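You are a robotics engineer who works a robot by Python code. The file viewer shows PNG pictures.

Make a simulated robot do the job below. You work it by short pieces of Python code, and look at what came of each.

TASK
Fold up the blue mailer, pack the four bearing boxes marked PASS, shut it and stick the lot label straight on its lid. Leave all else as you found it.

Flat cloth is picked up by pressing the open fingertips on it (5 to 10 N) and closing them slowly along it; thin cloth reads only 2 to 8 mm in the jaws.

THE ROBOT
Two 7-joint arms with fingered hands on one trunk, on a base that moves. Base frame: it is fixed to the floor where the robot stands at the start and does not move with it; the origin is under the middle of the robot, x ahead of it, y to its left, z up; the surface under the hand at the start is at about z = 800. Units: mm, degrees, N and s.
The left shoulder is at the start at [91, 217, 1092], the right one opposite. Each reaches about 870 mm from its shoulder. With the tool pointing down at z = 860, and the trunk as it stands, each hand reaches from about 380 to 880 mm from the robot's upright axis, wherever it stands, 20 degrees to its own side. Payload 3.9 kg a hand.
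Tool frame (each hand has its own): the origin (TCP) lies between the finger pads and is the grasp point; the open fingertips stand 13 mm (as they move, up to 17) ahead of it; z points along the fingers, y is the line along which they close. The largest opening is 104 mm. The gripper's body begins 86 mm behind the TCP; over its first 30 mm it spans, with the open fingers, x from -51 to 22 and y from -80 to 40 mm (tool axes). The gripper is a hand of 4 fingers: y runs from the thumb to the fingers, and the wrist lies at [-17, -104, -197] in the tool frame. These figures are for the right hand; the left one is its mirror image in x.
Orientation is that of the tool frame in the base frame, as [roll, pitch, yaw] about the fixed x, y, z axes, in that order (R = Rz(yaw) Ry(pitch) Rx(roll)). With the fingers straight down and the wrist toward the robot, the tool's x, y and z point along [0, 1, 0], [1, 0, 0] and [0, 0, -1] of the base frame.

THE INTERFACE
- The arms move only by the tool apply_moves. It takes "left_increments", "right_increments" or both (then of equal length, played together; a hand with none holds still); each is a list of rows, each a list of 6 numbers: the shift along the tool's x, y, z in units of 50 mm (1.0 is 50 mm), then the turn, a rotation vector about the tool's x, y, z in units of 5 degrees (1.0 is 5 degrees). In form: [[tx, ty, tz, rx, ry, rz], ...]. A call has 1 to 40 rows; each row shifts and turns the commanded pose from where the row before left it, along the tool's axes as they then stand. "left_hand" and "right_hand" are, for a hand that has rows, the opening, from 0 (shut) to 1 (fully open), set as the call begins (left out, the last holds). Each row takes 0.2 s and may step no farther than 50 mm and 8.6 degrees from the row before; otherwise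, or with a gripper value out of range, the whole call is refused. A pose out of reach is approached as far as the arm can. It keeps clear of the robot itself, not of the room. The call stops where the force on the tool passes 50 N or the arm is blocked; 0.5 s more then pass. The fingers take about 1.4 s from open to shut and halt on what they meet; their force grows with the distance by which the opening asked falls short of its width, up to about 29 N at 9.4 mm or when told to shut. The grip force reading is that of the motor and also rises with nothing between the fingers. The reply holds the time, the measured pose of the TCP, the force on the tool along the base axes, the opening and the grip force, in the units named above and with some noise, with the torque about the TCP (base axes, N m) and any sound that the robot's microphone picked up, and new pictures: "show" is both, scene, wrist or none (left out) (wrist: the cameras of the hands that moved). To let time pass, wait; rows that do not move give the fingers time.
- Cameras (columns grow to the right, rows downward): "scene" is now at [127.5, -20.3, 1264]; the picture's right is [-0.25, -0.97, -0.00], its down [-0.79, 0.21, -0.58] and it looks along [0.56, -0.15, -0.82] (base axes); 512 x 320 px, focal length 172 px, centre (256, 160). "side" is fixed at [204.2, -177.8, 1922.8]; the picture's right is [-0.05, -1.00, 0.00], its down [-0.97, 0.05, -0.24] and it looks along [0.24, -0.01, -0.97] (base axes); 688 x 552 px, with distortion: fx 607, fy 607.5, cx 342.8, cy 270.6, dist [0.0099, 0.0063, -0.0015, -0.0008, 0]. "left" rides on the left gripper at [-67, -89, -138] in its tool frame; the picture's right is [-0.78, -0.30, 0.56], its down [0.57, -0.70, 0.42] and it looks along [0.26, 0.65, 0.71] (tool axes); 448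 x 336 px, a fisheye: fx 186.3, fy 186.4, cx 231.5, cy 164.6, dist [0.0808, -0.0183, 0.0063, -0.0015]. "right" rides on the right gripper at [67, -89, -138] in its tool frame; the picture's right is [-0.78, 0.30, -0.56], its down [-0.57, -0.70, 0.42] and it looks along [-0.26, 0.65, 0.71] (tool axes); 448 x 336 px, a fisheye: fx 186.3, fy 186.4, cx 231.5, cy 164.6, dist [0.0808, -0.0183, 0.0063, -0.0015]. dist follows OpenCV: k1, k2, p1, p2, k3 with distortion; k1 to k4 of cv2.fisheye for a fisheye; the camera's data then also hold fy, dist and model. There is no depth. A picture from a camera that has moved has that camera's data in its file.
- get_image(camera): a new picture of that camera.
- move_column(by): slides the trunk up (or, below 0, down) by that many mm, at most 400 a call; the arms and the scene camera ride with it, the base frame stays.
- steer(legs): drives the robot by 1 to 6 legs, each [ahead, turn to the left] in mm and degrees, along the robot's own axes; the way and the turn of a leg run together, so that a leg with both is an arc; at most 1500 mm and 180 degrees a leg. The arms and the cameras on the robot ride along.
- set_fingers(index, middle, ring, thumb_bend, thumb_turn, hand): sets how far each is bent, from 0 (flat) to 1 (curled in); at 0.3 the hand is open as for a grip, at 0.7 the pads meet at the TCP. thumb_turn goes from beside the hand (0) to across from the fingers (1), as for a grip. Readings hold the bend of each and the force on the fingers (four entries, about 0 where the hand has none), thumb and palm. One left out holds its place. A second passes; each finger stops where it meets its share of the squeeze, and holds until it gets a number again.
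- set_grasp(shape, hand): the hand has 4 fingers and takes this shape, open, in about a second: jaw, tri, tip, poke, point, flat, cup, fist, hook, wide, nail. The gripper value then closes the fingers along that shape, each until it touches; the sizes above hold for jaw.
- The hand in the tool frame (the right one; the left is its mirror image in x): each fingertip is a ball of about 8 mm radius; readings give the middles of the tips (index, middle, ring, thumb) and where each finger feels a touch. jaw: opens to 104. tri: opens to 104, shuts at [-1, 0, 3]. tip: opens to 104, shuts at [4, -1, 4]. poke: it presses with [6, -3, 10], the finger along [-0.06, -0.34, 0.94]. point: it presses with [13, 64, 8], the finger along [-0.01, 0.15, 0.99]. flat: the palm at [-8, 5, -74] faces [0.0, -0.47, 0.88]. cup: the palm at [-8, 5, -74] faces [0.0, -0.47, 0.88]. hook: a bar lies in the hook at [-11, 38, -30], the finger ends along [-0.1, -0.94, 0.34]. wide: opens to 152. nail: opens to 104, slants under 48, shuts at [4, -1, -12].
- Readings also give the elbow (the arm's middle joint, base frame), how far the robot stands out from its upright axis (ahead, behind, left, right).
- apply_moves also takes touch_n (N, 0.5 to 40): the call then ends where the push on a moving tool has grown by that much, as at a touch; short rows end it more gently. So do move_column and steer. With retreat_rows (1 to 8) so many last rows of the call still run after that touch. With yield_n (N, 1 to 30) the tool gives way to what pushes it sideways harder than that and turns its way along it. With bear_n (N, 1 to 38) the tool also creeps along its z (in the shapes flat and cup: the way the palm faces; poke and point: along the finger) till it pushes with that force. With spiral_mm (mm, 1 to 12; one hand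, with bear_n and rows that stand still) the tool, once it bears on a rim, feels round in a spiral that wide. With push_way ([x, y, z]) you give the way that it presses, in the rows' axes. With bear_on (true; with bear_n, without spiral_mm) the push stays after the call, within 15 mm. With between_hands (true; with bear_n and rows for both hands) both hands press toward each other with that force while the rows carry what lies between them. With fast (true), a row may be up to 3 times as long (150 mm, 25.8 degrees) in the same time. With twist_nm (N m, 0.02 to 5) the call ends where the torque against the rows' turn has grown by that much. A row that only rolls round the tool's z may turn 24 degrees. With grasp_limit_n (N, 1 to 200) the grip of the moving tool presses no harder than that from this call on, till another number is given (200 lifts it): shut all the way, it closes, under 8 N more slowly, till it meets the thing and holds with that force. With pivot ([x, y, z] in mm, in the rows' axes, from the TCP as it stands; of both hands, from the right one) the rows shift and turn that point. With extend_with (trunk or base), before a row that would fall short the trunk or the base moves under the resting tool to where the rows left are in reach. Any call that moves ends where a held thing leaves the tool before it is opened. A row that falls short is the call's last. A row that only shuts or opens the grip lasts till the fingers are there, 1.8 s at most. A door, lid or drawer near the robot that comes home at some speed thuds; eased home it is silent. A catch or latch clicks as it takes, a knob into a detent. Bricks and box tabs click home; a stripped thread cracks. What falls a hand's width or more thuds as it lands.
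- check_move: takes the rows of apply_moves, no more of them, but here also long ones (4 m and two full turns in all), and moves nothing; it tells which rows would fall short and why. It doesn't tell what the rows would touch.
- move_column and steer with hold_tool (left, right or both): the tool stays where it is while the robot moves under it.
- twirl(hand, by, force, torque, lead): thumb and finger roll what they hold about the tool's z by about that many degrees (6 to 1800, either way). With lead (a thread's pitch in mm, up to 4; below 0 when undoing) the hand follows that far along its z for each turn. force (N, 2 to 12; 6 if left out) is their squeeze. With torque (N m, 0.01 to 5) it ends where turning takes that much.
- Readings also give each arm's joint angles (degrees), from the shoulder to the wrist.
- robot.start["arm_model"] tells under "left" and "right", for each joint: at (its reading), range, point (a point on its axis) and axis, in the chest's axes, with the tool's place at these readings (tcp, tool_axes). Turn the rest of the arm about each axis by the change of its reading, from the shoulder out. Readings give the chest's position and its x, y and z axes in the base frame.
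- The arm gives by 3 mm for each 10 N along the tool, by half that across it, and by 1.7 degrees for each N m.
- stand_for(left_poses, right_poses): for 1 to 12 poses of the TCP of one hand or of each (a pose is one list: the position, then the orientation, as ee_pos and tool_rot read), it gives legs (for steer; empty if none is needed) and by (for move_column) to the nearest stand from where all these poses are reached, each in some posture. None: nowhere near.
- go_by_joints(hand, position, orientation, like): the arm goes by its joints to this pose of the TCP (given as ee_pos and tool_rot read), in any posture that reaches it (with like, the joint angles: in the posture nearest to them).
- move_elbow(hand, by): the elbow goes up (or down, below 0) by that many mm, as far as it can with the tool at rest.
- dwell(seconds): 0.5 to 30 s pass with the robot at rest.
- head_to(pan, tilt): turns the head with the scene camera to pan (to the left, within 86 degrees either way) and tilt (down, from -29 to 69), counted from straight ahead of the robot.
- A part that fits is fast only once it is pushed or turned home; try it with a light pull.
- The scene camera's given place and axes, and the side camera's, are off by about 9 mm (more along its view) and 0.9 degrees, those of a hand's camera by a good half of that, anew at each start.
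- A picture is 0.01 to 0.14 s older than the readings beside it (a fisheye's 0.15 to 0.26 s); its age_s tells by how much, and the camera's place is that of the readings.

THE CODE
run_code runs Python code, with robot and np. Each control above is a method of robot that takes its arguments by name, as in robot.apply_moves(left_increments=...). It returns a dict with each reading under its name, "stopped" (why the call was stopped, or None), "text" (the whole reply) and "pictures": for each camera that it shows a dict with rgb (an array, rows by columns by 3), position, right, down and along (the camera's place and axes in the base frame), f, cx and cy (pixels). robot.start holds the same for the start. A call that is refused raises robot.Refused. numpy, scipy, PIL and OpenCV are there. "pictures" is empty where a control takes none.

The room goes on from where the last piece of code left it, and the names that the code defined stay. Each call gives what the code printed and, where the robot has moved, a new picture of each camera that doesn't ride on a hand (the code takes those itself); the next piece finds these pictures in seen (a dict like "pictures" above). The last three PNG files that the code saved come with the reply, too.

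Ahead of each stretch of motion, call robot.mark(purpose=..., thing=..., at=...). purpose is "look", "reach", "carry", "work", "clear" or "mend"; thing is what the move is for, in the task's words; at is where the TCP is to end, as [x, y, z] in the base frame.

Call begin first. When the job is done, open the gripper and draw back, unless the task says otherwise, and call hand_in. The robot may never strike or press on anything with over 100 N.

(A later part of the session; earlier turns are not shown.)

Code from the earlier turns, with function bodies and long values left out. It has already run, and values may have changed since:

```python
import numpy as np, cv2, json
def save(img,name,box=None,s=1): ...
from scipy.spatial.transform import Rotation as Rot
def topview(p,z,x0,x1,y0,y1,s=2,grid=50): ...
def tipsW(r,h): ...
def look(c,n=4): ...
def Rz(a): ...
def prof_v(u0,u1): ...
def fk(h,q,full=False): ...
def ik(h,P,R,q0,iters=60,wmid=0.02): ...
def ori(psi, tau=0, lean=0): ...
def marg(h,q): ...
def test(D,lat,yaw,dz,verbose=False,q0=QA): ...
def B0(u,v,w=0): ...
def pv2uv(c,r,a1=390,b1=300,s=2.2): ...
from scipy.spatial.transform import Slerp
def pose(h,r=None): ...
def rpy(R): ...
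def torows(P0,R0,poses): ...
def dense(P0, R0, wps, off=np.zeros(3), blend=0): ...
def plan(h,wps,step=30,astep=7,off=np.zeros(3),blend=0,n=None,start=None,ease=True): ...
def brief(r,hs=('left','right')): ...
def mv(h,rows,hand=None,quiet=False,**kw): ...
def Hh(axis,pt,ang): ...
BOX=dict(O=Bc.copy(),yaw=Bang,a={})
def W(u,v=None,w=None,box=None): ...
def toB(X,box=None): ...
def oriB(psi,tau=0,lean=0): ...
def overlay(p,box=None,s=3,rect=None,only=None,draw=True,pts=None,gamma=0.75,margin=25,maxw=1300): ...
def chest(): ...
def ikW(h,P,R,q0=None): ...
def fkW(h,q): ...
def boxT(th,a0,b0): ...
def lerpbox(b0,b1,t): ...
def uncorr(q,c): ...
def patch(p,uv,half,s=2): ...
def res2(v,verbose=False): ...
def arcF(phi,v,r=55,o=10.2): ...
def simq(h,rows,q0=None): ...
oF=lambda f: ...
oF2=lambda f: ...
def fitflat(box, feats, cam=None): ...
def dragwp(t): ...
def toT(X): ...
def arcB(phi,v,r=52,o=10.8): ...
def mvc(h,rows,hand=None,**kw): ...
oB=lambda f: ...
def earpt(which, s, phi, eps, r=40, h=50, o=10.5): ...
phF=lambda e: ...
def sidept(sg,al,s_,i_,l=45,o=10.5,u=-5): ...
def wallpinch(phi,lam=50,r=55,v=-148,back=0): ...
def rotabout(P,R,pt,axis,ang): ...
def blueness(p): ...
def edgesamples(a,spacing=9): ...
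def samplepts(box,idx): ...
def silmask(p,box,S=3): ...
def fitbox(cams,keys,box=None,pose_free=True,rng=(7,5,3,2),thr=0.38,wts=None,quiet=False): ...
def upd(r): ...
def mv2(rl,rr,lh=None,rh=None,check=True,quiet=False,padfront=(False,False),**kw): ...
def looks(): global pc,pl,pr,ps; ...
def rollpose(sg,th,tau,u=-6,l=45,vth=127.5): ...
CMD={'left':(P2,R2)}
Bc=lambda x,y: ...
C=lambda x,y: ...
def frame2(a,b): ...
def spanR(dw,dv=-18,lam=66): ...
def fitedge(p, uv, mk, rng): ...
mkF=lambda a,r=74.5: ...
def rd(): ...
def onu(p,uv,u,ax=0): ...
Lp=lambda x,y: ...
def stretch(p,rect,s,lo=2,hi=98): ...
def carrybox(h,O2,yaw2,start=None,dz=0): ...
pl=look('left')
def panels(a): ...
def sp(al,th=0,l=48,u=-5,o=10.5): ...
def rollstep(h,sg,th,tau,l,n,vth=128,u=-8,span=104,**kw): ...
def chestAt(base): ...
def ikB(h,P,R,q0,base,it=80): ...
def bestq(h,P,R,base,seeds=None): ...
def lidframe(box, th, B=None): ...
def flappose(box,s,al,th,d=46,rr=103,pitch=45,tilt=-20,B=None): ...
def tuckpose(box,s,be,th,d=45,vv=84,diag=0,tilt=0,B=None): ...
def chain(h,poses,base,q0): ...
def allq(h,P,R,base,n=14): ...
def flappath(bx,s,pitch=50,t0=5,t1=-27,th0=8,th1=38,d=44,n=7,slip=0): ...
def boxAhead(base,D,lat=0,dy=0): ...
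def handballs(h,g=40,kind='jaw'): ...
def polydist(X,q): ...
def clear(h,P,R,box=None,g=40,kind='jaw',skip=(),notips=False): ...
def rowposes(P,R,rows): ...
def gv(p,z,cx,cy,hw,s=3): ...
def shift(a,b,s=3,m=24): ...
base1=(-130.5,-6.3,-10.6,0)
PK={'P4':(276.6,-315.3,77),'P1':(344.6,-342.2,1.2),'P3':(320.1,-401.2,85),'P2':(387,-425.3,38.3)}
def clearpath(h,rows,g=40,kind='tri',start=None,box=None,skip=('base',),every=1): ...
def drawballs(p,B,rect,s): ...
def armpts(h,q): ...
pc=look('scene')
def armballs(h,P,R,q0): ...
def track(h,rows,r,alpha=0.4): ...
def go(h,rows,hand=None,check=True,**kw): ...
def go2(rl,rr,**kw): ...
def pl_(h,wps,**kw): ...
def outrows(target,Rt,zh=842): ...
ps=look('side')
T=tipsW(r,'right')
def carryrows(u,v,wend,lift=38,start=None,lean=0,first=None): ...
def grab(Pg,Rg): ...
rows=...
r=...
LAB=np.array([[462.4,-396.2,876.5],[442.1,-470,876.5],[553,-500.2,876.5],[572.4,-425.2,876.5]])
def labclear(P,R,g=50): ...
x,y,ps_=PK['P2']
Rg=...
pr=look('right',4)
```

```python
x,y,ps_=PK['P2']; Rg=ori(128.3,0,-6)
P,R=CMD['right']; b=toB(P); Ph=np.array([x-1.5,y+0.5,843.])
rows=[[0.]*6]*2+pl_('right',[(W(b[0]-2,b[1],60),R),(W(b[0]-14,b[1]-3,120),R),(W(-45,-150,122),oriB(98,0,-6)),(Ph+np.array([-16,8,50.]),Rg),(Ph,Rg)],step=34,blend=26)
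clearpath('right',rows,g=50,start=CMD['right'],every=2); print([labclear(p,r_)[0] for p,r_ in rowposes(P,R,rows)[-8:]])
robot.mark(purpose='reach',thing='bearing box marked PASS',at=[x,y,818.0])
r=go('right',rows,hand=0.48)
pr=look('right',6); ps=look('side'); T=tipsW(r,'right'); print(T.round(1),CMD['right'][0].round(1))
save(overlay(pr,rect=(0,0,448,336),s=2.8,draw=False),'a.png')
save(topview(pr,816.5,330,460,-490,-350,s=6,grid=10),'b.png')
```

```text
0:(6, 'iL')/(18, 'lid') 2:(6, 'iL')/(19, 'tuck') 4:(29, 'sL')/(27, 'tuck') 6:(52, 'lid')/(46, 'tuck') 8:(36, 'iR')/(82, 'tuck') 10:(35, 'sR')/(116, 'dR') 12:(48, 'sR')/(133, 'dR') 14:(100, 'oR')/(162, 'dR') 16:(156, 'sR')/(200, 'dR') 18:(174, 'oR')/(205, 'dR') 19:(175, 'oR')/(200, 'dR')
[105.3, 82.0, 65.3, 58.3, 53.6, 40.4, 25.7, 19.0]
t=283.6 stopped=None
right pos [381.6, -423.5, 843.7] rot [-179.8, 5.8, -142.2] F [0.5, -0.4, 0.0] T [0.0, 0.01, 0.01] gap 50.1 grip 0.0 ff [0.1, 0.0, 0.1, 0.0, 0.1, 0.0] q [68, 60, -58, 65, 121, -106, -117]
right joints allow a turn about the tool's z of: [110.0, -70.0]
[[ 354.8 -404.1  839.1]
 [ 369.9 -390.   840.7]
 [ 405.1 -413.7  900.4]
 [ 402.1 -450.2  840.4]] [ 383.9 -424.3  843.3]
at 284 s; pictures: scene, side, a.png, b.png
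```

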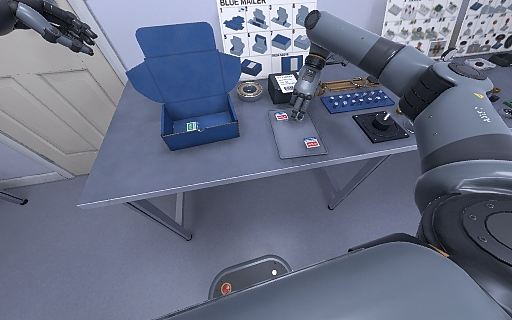

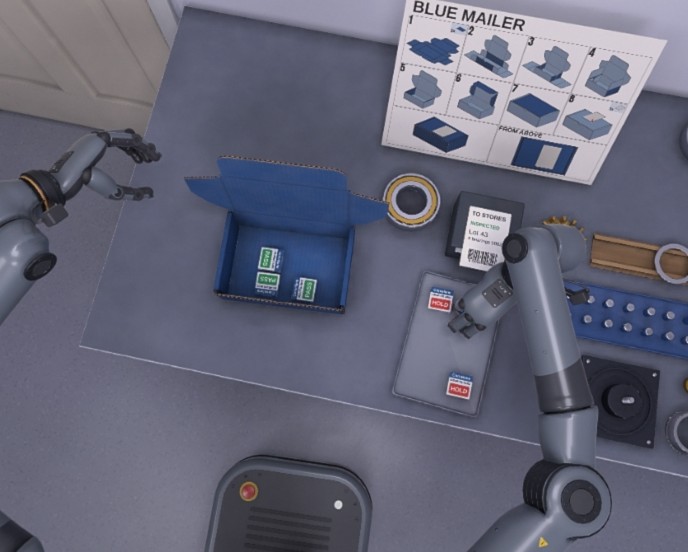

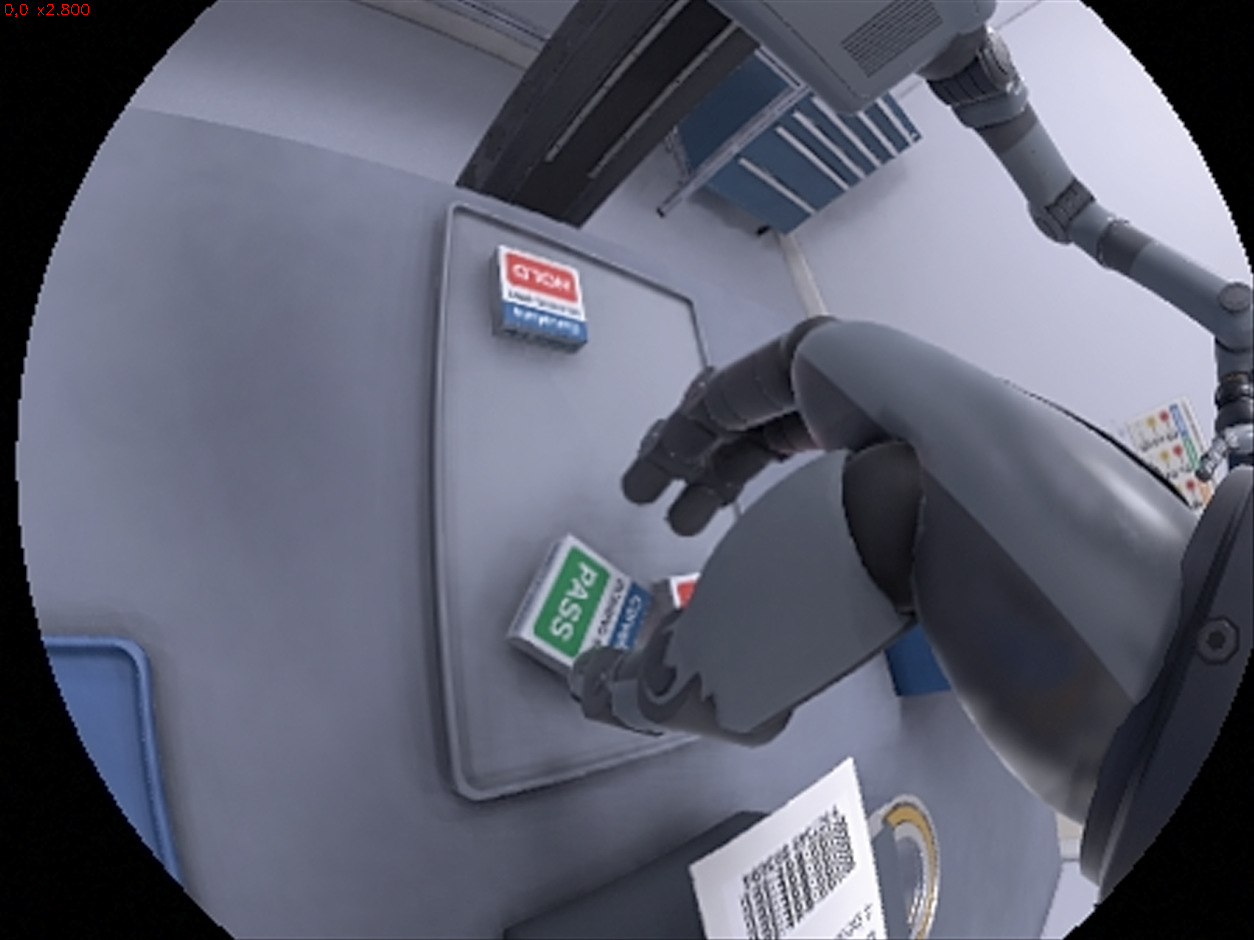

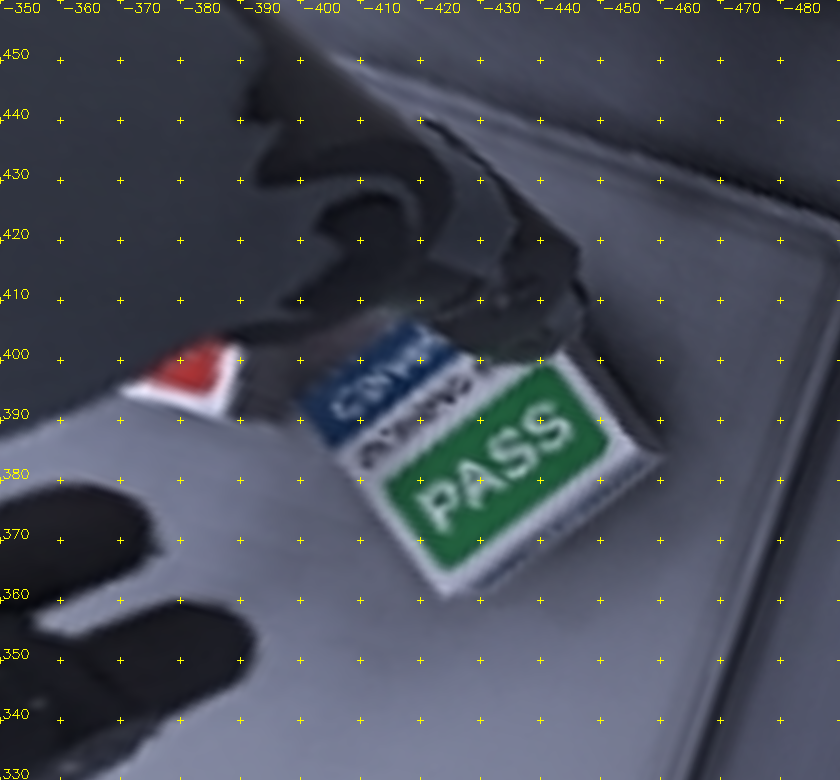

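```python
Pg=np.array([388.8,-426.6,817.6])
r=go('right',pl_('right',[(Pg+np.array([0,0,16.]),Rg),(Pg,Rg)],step=6,ease=False),hand=0.53,check=False,touch_n=3)
print(tipsW(r,'right').round(1))
if pose('right')[0][2]<820.3:
    r=go('right',[[0.]*6],hand=0.0,check=False,grasp_limit_n=9)
    if r['right_finger forces'][4]<2.5: r=go('right',[[0.]*6],hand=0.0,check=False)
P,R=CMD['right']
rows=carryrows(12,-35,21,lean=-6,first=[(P+np.array([-2,1,30.]),R),(P+np.array([-14,8,70.]),R)]); clearpath('right',rows,g=40,start=CMD['right'],every=2); print([labclear(p,r_,40)[0] for p,r_ in rowposes(P,R,rows)[:8]])
pr=look('right',4); save(overlay(pr,rect=(0,0,448,336),s=2.8,draw=False),'a.png')
```

```text
t=285.2 stopped=None
right pos [389.6, -428.7, 818.1] rot [-179.8, 5.9, -141.8] F [-0.3, 0.4, 0.4] T [0.01, 0.02, 0.0] gap 54.2 grip 0.1 ff [0.1, 0.1, 0.0, 0.0, 0.0, 0.1] q [67, 57, -59, 61, 118, -105, -120]
right joints allow a turn about the tool's z of: [100.0, -60.0]
[[ 360.4 -407.2  812.4]
 [ 377.2 -394.2  815.4]
 [ 413.  -418.8  874.8]
 [ 412.  -456.8  814.7]]
t=286.7 stopped=None
right pos [389.8, -428.8, 817.8] rot [-179.8, 5.9, -141.9] F [0.1, -0.9, 0.4] T [0.0, 0.03, 0.01] gap 37.6 grip 9.3 ff [4.5, 4.4, 0.0, 0.2, 8.5, 0.0] q [67, 57, -59, 61, 118, -105, -120]
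left_mean force: [-0.03, 0.19, -0.06]
right_mean force: [-0.25, 0.03, 0.08]
right_touch: [[9.7, 22.2, 5.0], [-10.7, 20.6, 4.3], None, [-0.3, -20.6, 3.1]]
right joints allow a turn about the tool's z of: [100.0, -60.0]
0:(176, 'dR')/(195, 'dR') 2:(171, 'sR')/(208, 'dR') 4:(122, 'oR')/(172, 'dR') 6:(75, 'oR')/(137, 'dR') 8:(39, 'sR')/(114, 'dR') 10:(40, 'oR')/(90, 'tuck') 12:(40, 'lid')/(57, 'tuck') 14:(22, 'iR')/(36, 'dR') 16:(15, 'iR')/(21, 'dR')
[17.2, 23.4, 41.3, 49.0, 51.5, 59.3, 77.2, 100.2]
at 287 s; pictures: scene, side, a.png
```

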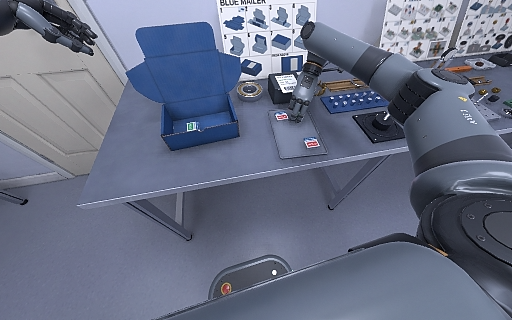

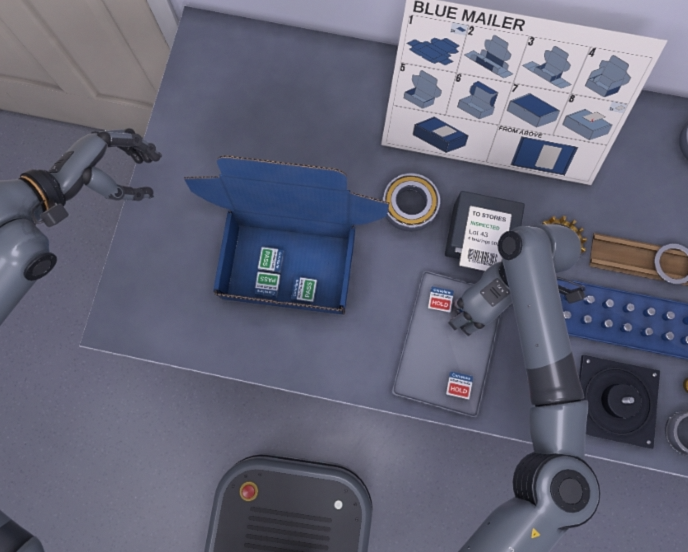

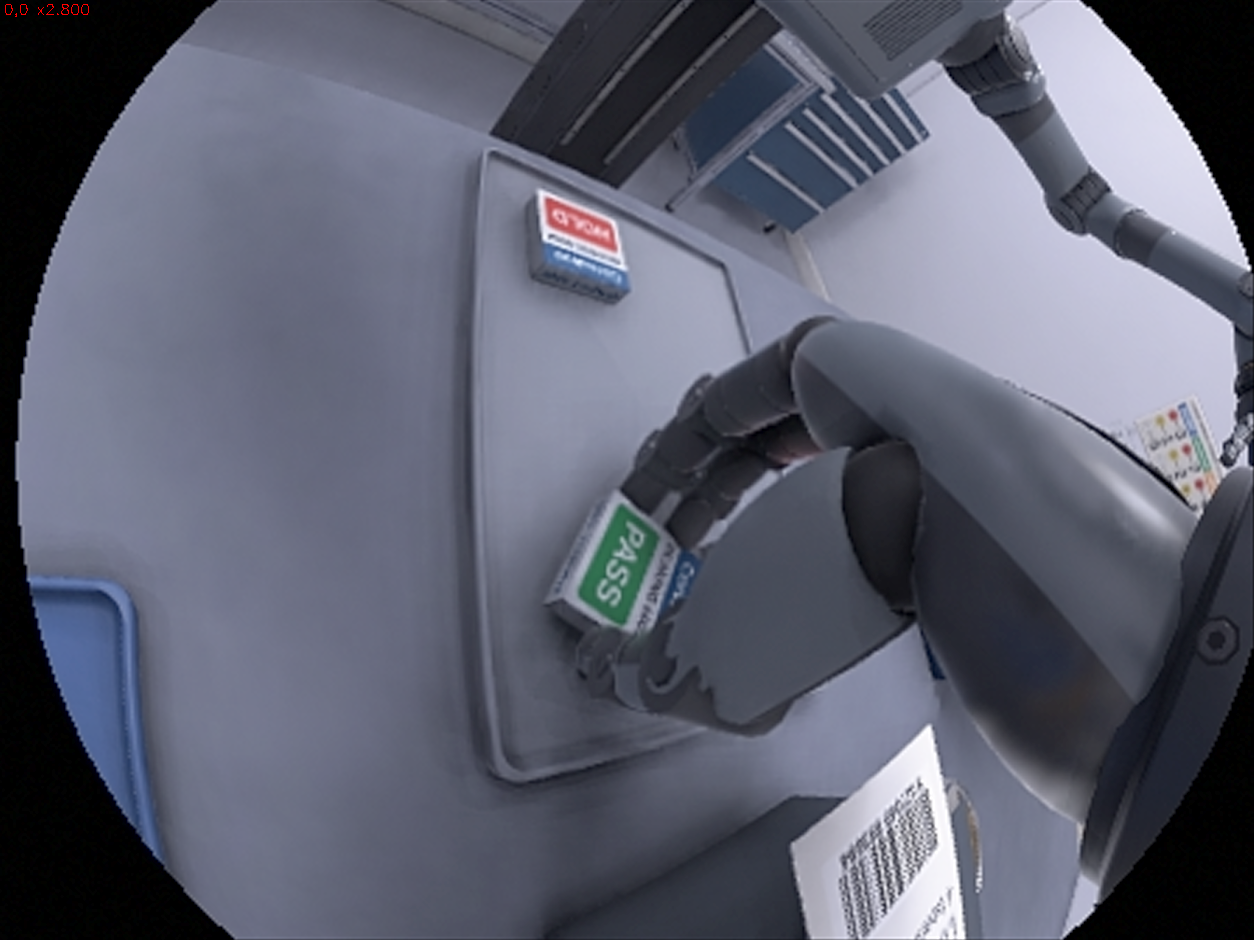

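```python
prLab=look('right',8)
robot.mark(purpose='carry',thing='bearing box marked PASS',at=[float(x) for x in W(12,-35,15)])
r=go('right',rows); print(toB(pose('right')[0]).round(1))
if r['stopped'] is None:
    r=go('right',pl_('right',[(W(12,-35,11.5),oriB(90,0,-6))],step=2.5,ease=False),check=False,touch_n=1.5); print(toB(pose('right')[0]).round(1))
looks(); fitbox([ps,pc,pl],['B','lid','tuck','dL','dR'])
save(overlay(pr,rect=(0,0,448,336),s=2.8,draw=False),'a.png'); save(overlay(pl,rect=(0,0,448,336),s=2.8),'b.png')
```

```text
t=290.5 stopped=None
right pos [496.0, -124.6, 824.0] rot [-179.9, 5.9, 169.5] F [0.4, 0.1, -0.4] T [0.03, 0.0, 0.0] gap 37.0 grip 8.7 ff [4.2, 4.4, 0.0, 0.0, 8.7, 0.1] q [77, 42, -71, 80, 107, -56, -46]
right_touch: [[8.8, 21.3, 4.0], [-10.8, 20.8, 3.8], None, [-0.6, -21.7, 2.6]]
right joints allow a turn about the tool's z of: [200.0, -50.0]
[ 12.9 -37.6  21.7]
t=292.0 stopped=stopped in row 4 (right hand): the force on the tool changed by as much as was asked; the commanded pose now lies on the row's line, as far along as the tool got
right pos [495.4, -122.9, 817.0] rot [-179.9, 6.0, 169.5] F [0.6, -0.5, 0.9] T [0.02, 0.02, 0.03] gap 36.8 grip 8.8 ff [5.1, 4.1, 0.1, 0.2, 8.8, 0.1] q [77, 41, -71, 80, 107, -55, -46]
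right_touch: [[9.6, 21.7, 5.5], [-11.7, 20.3, 3.9], None, [-0.2, -22.1, 2.8]]
right joints allow a turn about the tool's z of: [200.0, -50.0]
stopped in row 4 (right hand): the force on the tool changed by as much as was asked; the commanded pose now lies on the row's line, as far along as the tool got
[ 12.  -36.   14.7]
O [490.2 -84.9] yaw -10.27 {'B': np.float64(87.5), 'lid': np.float64(-1.3), 'tuck': np.float64(1.4), 'dL': np.float64(-1.1), 'dR': np.float64(1.8)} n [154, 189, 144] med 0.54
at 292 s; pictures: scene, side, a.png, b.png
```

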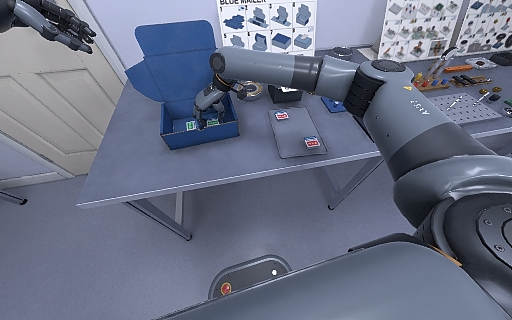

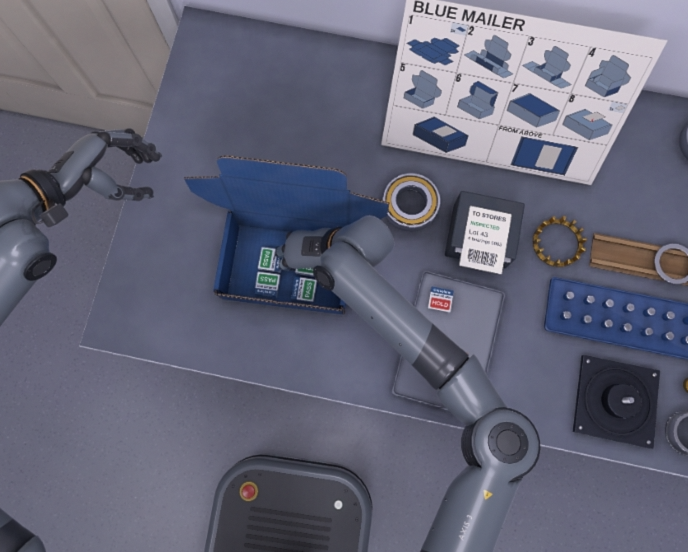

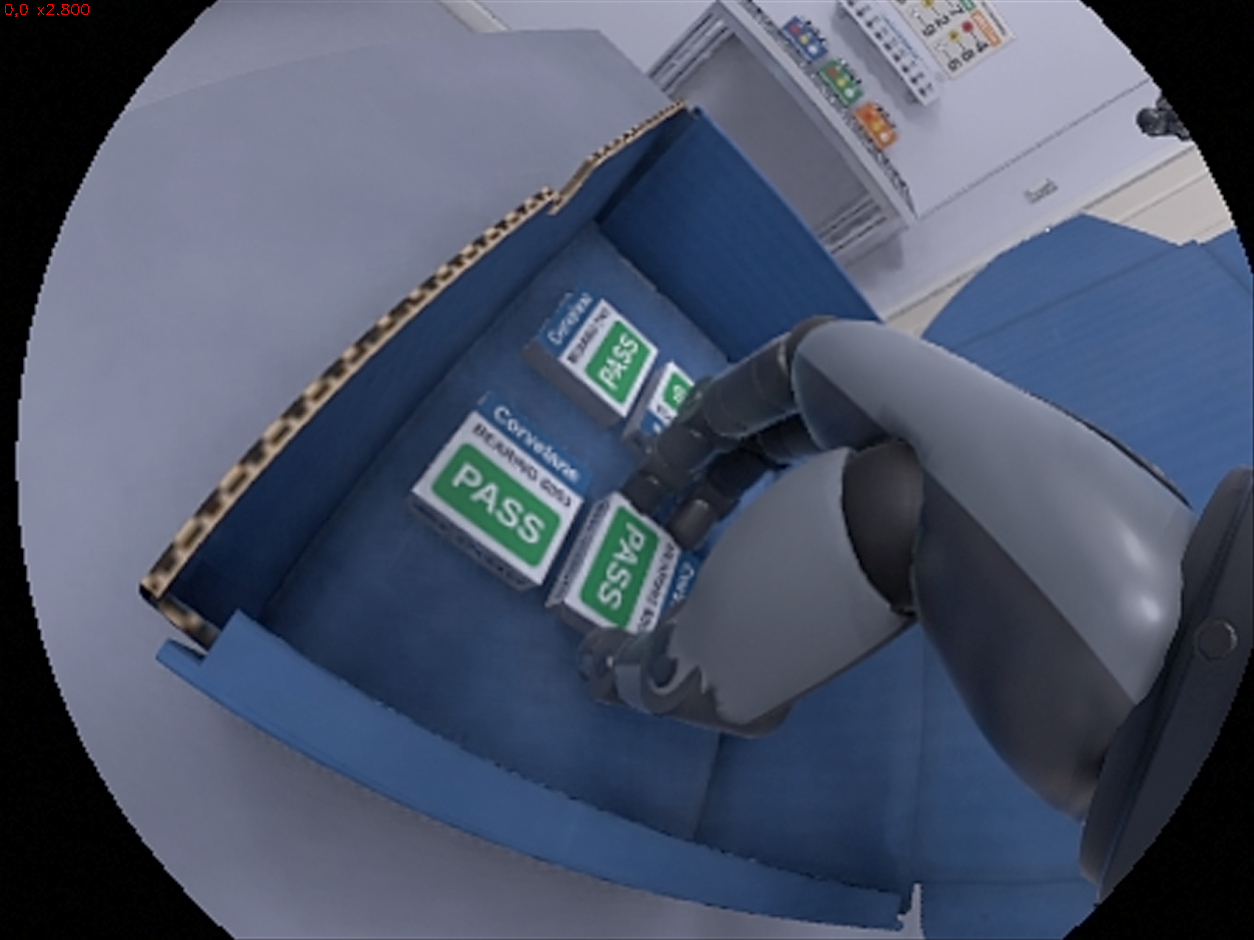

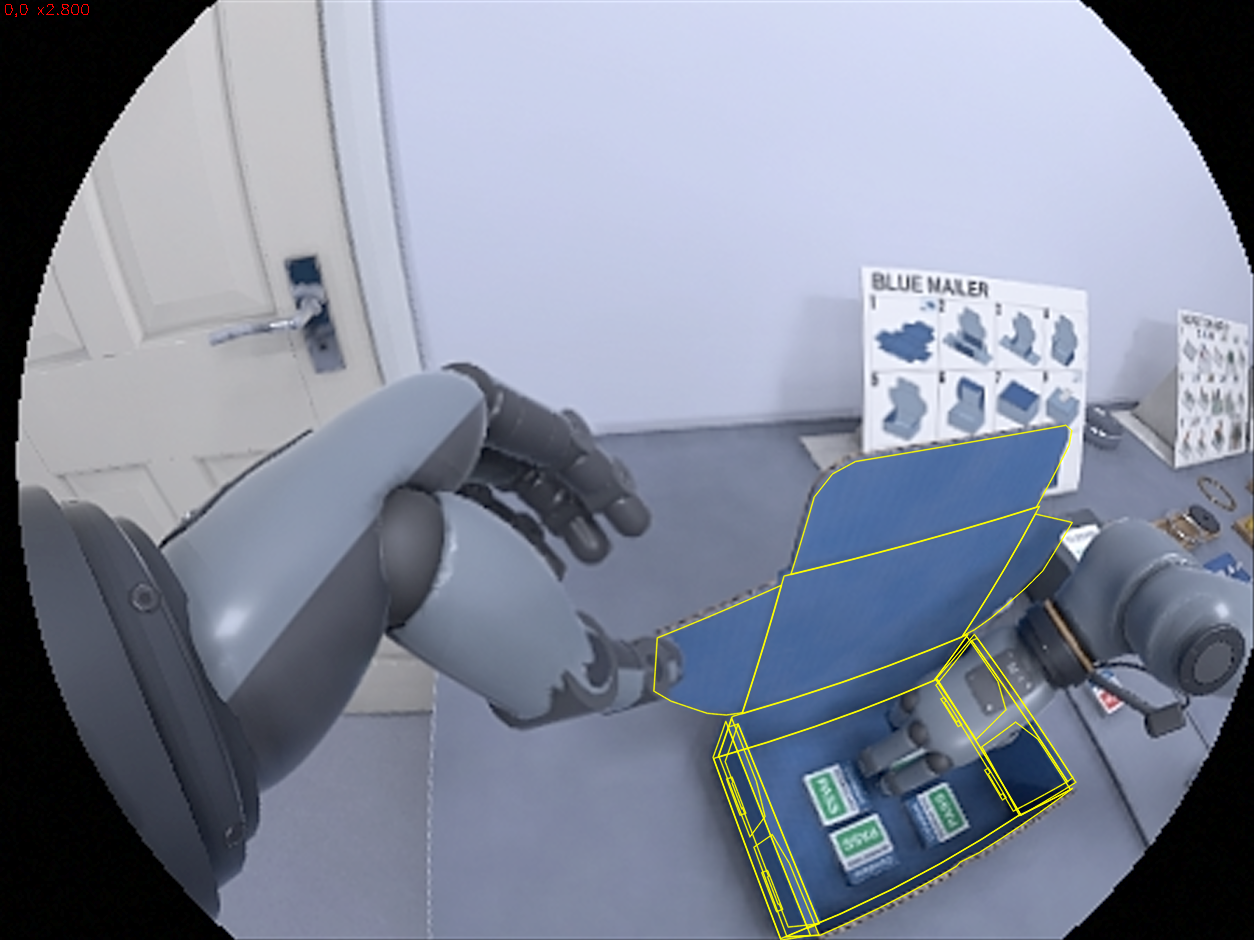

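```python
BOX['a'].update(B=87,lid=-0.8,tuck=1.3,dL=0,dR=1.5)
def withang(box,**kw):
    b=dict(O=box['O'].copy(),yaw=box['yaw'],a=dict(box['a'])); b['a'].update(kw); return b
def tuckpath(diag,vv=10,d=50,bend=112,th1=6,lag=-25):
    out=[]
    for be in np.r_[1.3,4,8,14,np.linspace(22,bend,13)]:
        lead=np.interp(be,[1.3,4,8,25,60,bend],[0,5,9,11,0,lag]); th=np.interp(be,[1.3,40],[-0.8,th1])
        out.append((tuckpose(BOX,-1,be,th,d=d,vv=vv,diag=diag,tilt=lead),be,th))
    return out
def lowest(h,P,R,q):
    B,q=armballs(h,P,R,q); Hb=handballs(h,10,'tri'); X=P+Hb[:,:3]@R.T
    return round(min((B[:,2]-B[:,3]).min(),(X[:,2]-Hb[:,3]).min())),q
for diag in (90,70,50):
    tp=tuckpath(diag); q=np.array([77,42,-71,90,107,-56,20.]); o=[]
    for (P,R),be,th in tp[::2]:
        z,q=lowest('right',P,R,q); o.append((round(be),round(marg('right',q)),z,round(clear('right',P,R,withang(BOX,lid=th,tuck=be),3,'tri',skip=('tuck',))[0])))
    print(diag,o,q.round())
    P0,R0=CMD['right']
    rows=torows(P0,R0,[(W(-10,-35,130),R0),(W(0,-20,300),oriB(20,0)),(tp[0][0][0]+np.array([0,0,40]),tp[0][0][1])]+[t[0] for t in tp])
    print(robot.check_move(right_increments=rows)['text'][:160].split('\n')[0])
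```

```text
90 [(1, 37, 1062, 42), (8, 42, 1061, 41), (22, 39, 1053, 41), (37, 34, 1023, 42), (52, 38, 936, 42), (67, 41, 873, 41), (82, 42, 839, 40), (97, 43, 819, 39), (112, 45, 810, 29)] [ 39.  22. -54.  86. -87. -63. 111.]
every row is in reach
70 [(1, 47, 1058, 38), (8, 50, 1061, 40), (22, 37, 1051, 40), (37, 33, 971, 39), (52, 34, 907, 38), (67, 37, 859, 38), (82, 42, 824, 36), (97, 47, 827, 35), (112, 43, 838, 32)] [ 44.  39. -58.  92. -90. -48. 129.]
every row is in reach
50 [(1, 61, 1055, 35), (8, 46, 1058, 36), (22, 37, 990, 36), (37, 34, 919, 36), (52, 35, 874, 35), (67, 39, 841, 34), (82, 39, 818, 33), (97, 35, 801, 32), (112, 34, 791, 30)] [ 22.  11. -25.  94. -23.  18.  30.]
every row is in reach
at 292 s; pictures: scene, side
```

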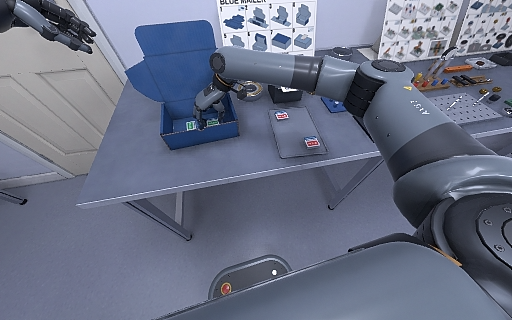

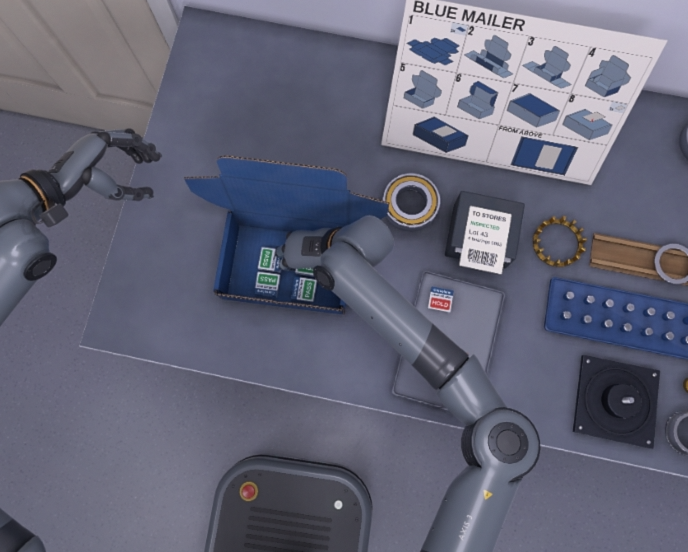

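```python
Pt,Rt=tuckpose(BOX,-1,1.3,-0.8,d=50,vv=8,diag=90,tilt=0); print(toB(Pt).round(1))
P,R=CMD['right']; b=toB(P)
rows=[[0.]*6]*2+pl_('right',[(W(b[0]-2,b[1],62),R),(W(b[0]-25,b[1]-3,125),oriB(84,0,-6)),(W(-22,-28,245),oriB(35,0,-3)),(W(10,-14,322),oriB(4,-2)),(Pt-Rt[:,2]*50,Rt),(Pt,Rt)],step=34,blend=30)
clearpath('right',rows,g=50,start=CMD['right']); print(len(rows))
print(robot.check_move(right_increments=rows)['text'][:100])
```

```text
[ 89.8  -8.  272. ]
0:(12, 'iR')/(20, 'dR') 1:(12, 'iR')/(20, 'dR') 2:(12, 'iR')/(21, 'dR') 3:(17, 'iR')/(33, 'dR') 4:(30, 'iR')/(48, 'tuck') 5:(44, 'lid')/(67, 'tuck') 6:(47, 'lid')/(86, 'tuck') 7:(47, 'lid')/(98, 'tuck') 8:(47, 'lid')/(109, 'tuck') 9:(47, 'tuck')/(122, 'tuck') 10:(48, 'tuck')/(135, 'tuck') 11:(49, 'tuck')/(149, 'tuck') 12:(48, 'tuck')/(161, 'tuck') 13:(43, 'tuck')/(171, 'tuck') 14:(40, 'tuck')/(180, 'tuck') 15:(41, 'tuck')/(188, 'tuck') 16:(42, 'tuck')/(196, 'tuck') 17:(32, 'tuck')/(195, 'tuck') 18:(21, 'tuck')/(179, 'tuck') 19:(25, 'tuck')/(155, 'tuck') 20:(22, 'tuck')/(132, 'tuck') 21:(11, 'tuck')/(122, 'tuck')
22
every row is in reach
right fingertips at the last pose, as now bent (base frame): [[604.0, -103.0,
at 292 s; pictures: scene, side
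```

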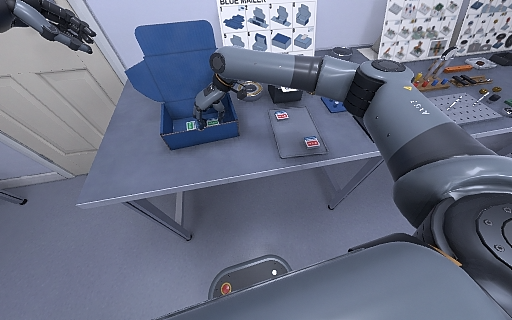

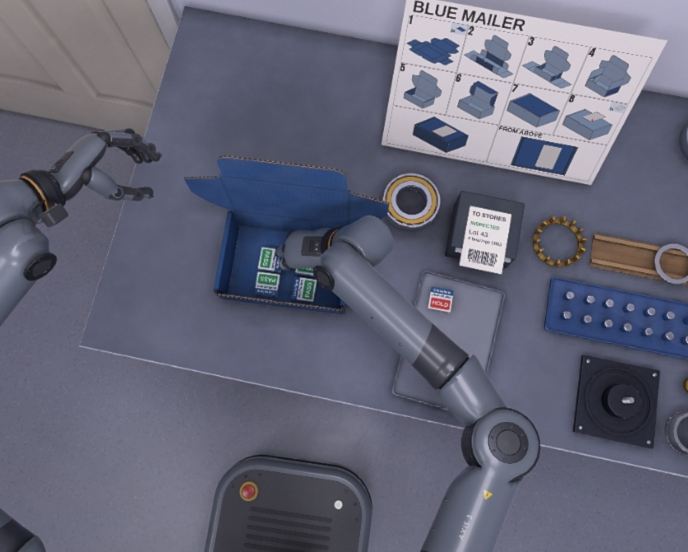

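```python
robot.mark(purpose='reach',thing='tuck flap of the blue mailer',at=[float(x) for x in Pt])
r=go('right',rows,hand=0.47)
looks(); fitbox([ps,pc,pl],['B','lid','tuck','dL','dR']); T=tipsW(r,'right'); print(toB(T).round(1))
save(overlay(pr,rect=(0,0,448,336),s=2.8,pts=T),'a.png'); save(overlay(pl,rect=(150,60,448,336),s=4,pts=T),'b.png')
```

```text
t=297.9 stopped=None
right pos [576.1, -104.8, 1072.8] rot [-177.8, -0.1, 79.9] F [0.0, 0.0, -0.9] T [-0.03, 0.03, 0.0] gap 48.6 grip 0.0 ff [0.1, 0.0, 0.0, 0.0, 0.0, 0.0] q [111, 29, -82, 62, 84, -76, 57]
right joints allow a turn about the tool's z of: [40.0, -60.0]
O [489.8 -85.4] yaw -10.45 {'B': np.float64(87.5), 'lid': np.float64(-1.4), 'tuck': np.float64(1.6), 'dL': np.float64(0.0), 'dR': np.float64(-0.6)} n [146, 198, 149] med 0.8
[[120.6   6.5 265.4]
 [119.9 -14.2 265.8]
 [ 83.1 -32.7 324.3]
 [ 54.7  -3.6 269. ]]
at 298 s; pictures: scene, side, a.png, b.png
```

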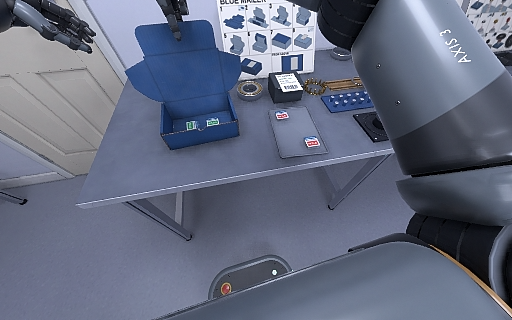

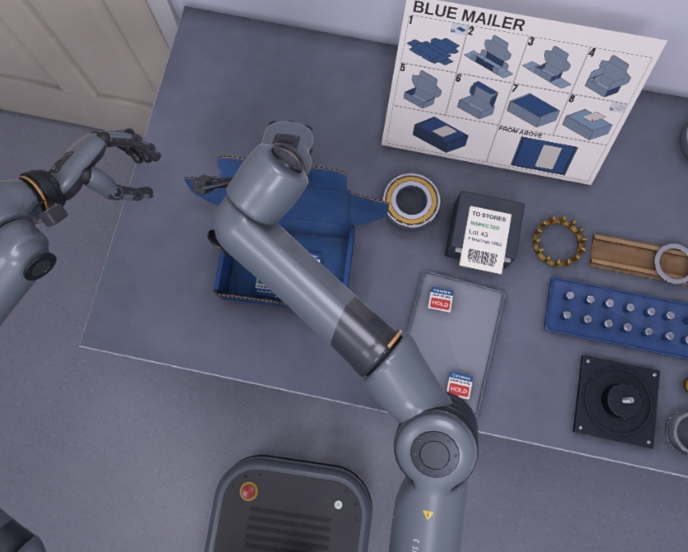

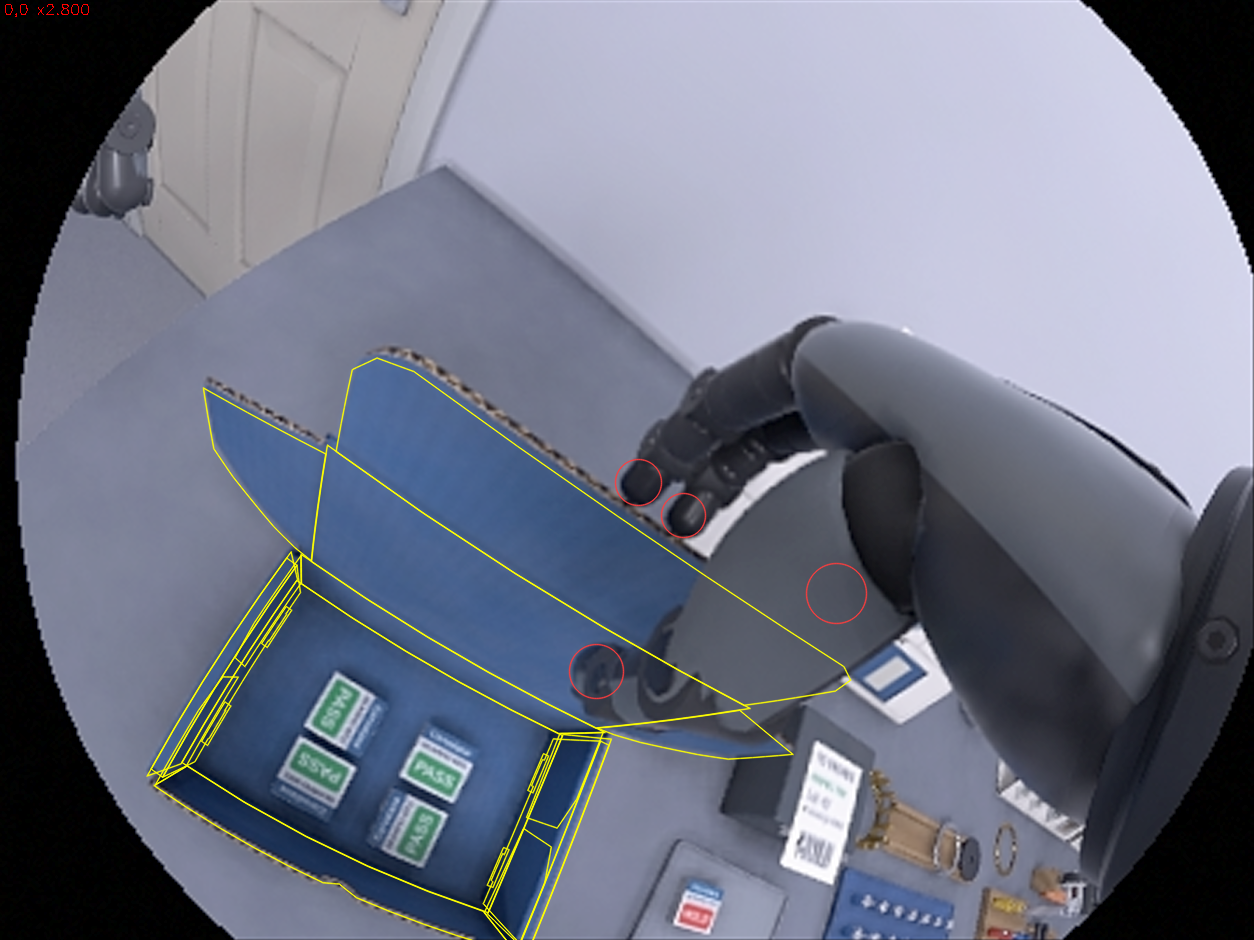

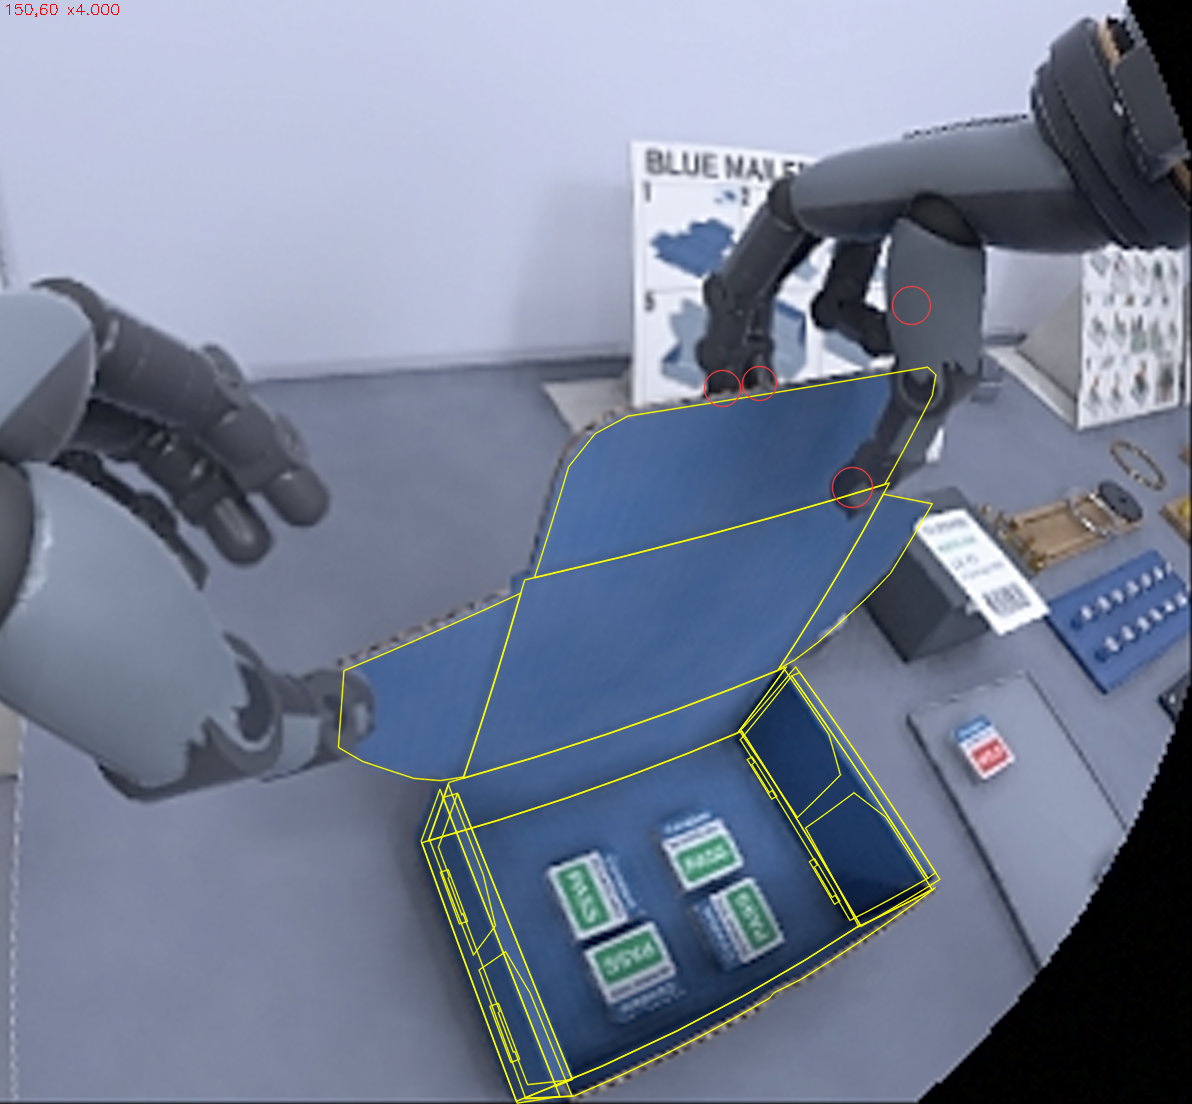

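```python
r=go('right',[[0.]*6],hand=0.0,check=False,grasp_limit_n=25)
if r['right_finger forces'][4]<8: r=go('right',[[0.]*6],hand=0.0,check=False)
print(toB(tipsW(r,'right')).round(1))
TK0=CMD['right']; H,rv,nv=lidframe(BOX,BOX['a']['lid']); HW=W(H); CW=W(H+rv*144.5-nv*0.0); AX=-Rz(BOX['yaw'])[:,1]   # + turn = forward
def tkpose(be,th,lead,dy=0):
    P,R=TK0; pin=P+R@np.array([0,0,3.5])
    P,R=rotabout(P,R,pin,AX,lead); P=P-R[:,1]*dy
    P,R=rotabout(P,R,CW,AX,be); return rotabout(P,R,HW,AX,th)
LEAD=lambda be: np.interp(be,[0,3,7,24,50,87],[0,5,9,11,5,-20]); TH=lambda be: np.interp(be,[0,40],[0,6])
bes=[1.5,4,8,13,19,25,31,37,42,45]
ps_=[tkpose(b,TH(b),LEAD(b)) for b in bes]; print(np.array([toB(p) for p,_ in ps_]).round())
rows=torows(*CMD['right'],ps_); print(np.round([np.linalg.norm(x[3:])*5 for x in rows],1))
```

```text
t=300.1 stopped=None
right pos [576.3, -106.1, 1072.2] rot [-177.7, -0.2, 80.0] F [1.6, -0.6, 0.1] T [-0.04, -0.02, -0.01] gap 0.0 grip 25.1 ff [11.8, 8.4, 0.0, 0.1, 19.7, 0.0] q [111, 29, -82, 62, 84, -76, 57]
left_mean force: [-0.04, 0.02, 0.04]
right_mean force: [0.18, -0.15, 0.14]
right_touch: [[7.3, 1.1, 3.4], [-11.3, -0.5, 3.0], None, [0.2, -3.3, 1.3]]
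right joints allow a turn about the tool's z of: [40.0, -60.0]
[[ 93.5   2.5 265.4]
 [ 93.9 -15.6 266.8]
 [ 84.2 -34.2 326.5]
 [ 79.7  -4.7 267.1]]
[[ 87.  -5. 271.]
 [ 83.  -5. 271.]
 [ 77.  -5. 271.]
 [ 70.  -5. 270.]
 [ 62.  -5. 268.]
 [ 54.  -5. 265.]
 [ 46.  -5. 262.]
 [ 39.  -5. 258.]
 [ 34.  -5. 255.]
 [ 33.  -5. 253.]]
[4.2 6.4 7.7 6.3 7.6 7.3 5.5 5.5 4.3 2.3]
at 300 s; pictures: scene, side
```

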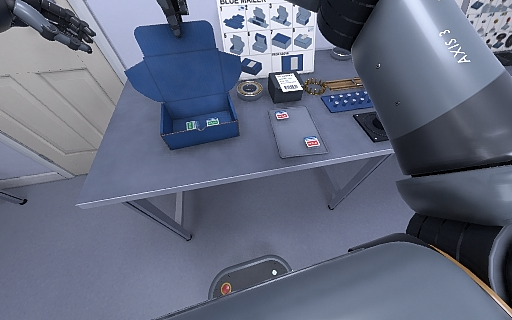

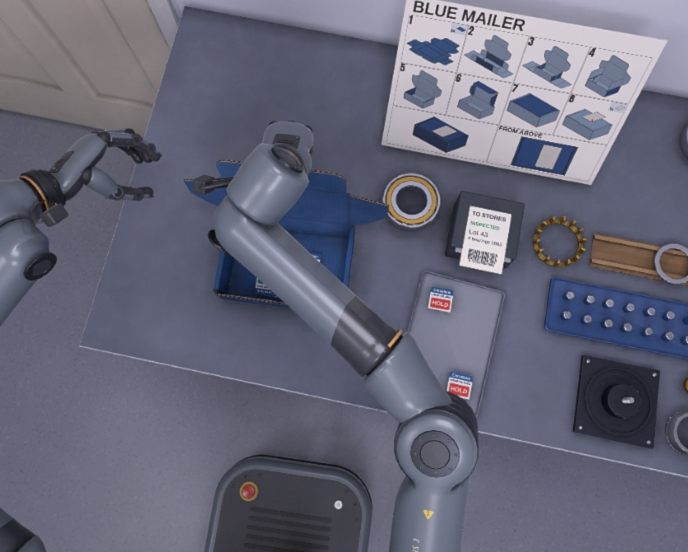

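```python
LEAD=lambda be: np.interp(be,[0,1.5,4,8,24,50,87],[0,5,10,14,15,6,-20])
bes=[1.5,4,7.5,13,19,25,31,37,42,45]
rows=torows(*CMD['right'],[tkpose(b,TH(b),LEAD(b)) for b in bes]); print(np.round([np.linalg.norm(x[3:])*5 for x in rows],1))
robot.mark(purpose='work',thing='tuck flap of the blue mailer',at=[float(x) for x in tkpose(87,6,-20)[0]])
r=go('right',rows)
looks(); BOX['a'].update(lid=4.6,tuck=46); fitbox([ps,pc,pl],['B','lid','tuck','dL','dR']); T=tipsW(r,'right'); print(toB(T).round(1))
save(overlay(ps,pts=T),'a.png'); save(overlay(pl,rect=(150,60,448,336),s=4,pts=T),'b.png')
```

```text
[6.7 7.9 7.5 7.1 7.3 6.9 4.8 4.8 3.7 2. ]
t=302.6 stopped=None
right pos [519.2, -96.6, 1059.9] rot [123.6, -0.3, 80.0] F [-2.3, 0.3, 6.3] T [0.03, 0.12, -0.02] gap 0.0 grip 25.0 ff [16.8, 12.6, 0.1, 0.0, 26.9, 0.1] q [103, 47, -102, 112, 3, -81, 117]
right_touch: [[6.5, 0.6, 2.7], [-10.8, 1.3, 2.2], None, [-0.8, -3.4, 4.6]]
right joints allow a turn about the tool's z of: [70.0, -200.0]
O [492.8 -87. ] yaw -11.20 {'B': np.float64(85.5), 'lid': np.float64(12.8), 'tuck': np.float64(32.3), 'dL': np.float64(1.9), 'dR': np.float64(3.0)} n [208, 154, 163] med 0.63
[[ 34.8   2.9 257.8]
 [ 34.1 -15.3 259.1]
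 [-27.5 -35.6 288.8]
 [ 25.1  -5.5 249.3]]
at 303 s; pictures: scene, side, a.png, b.png
```

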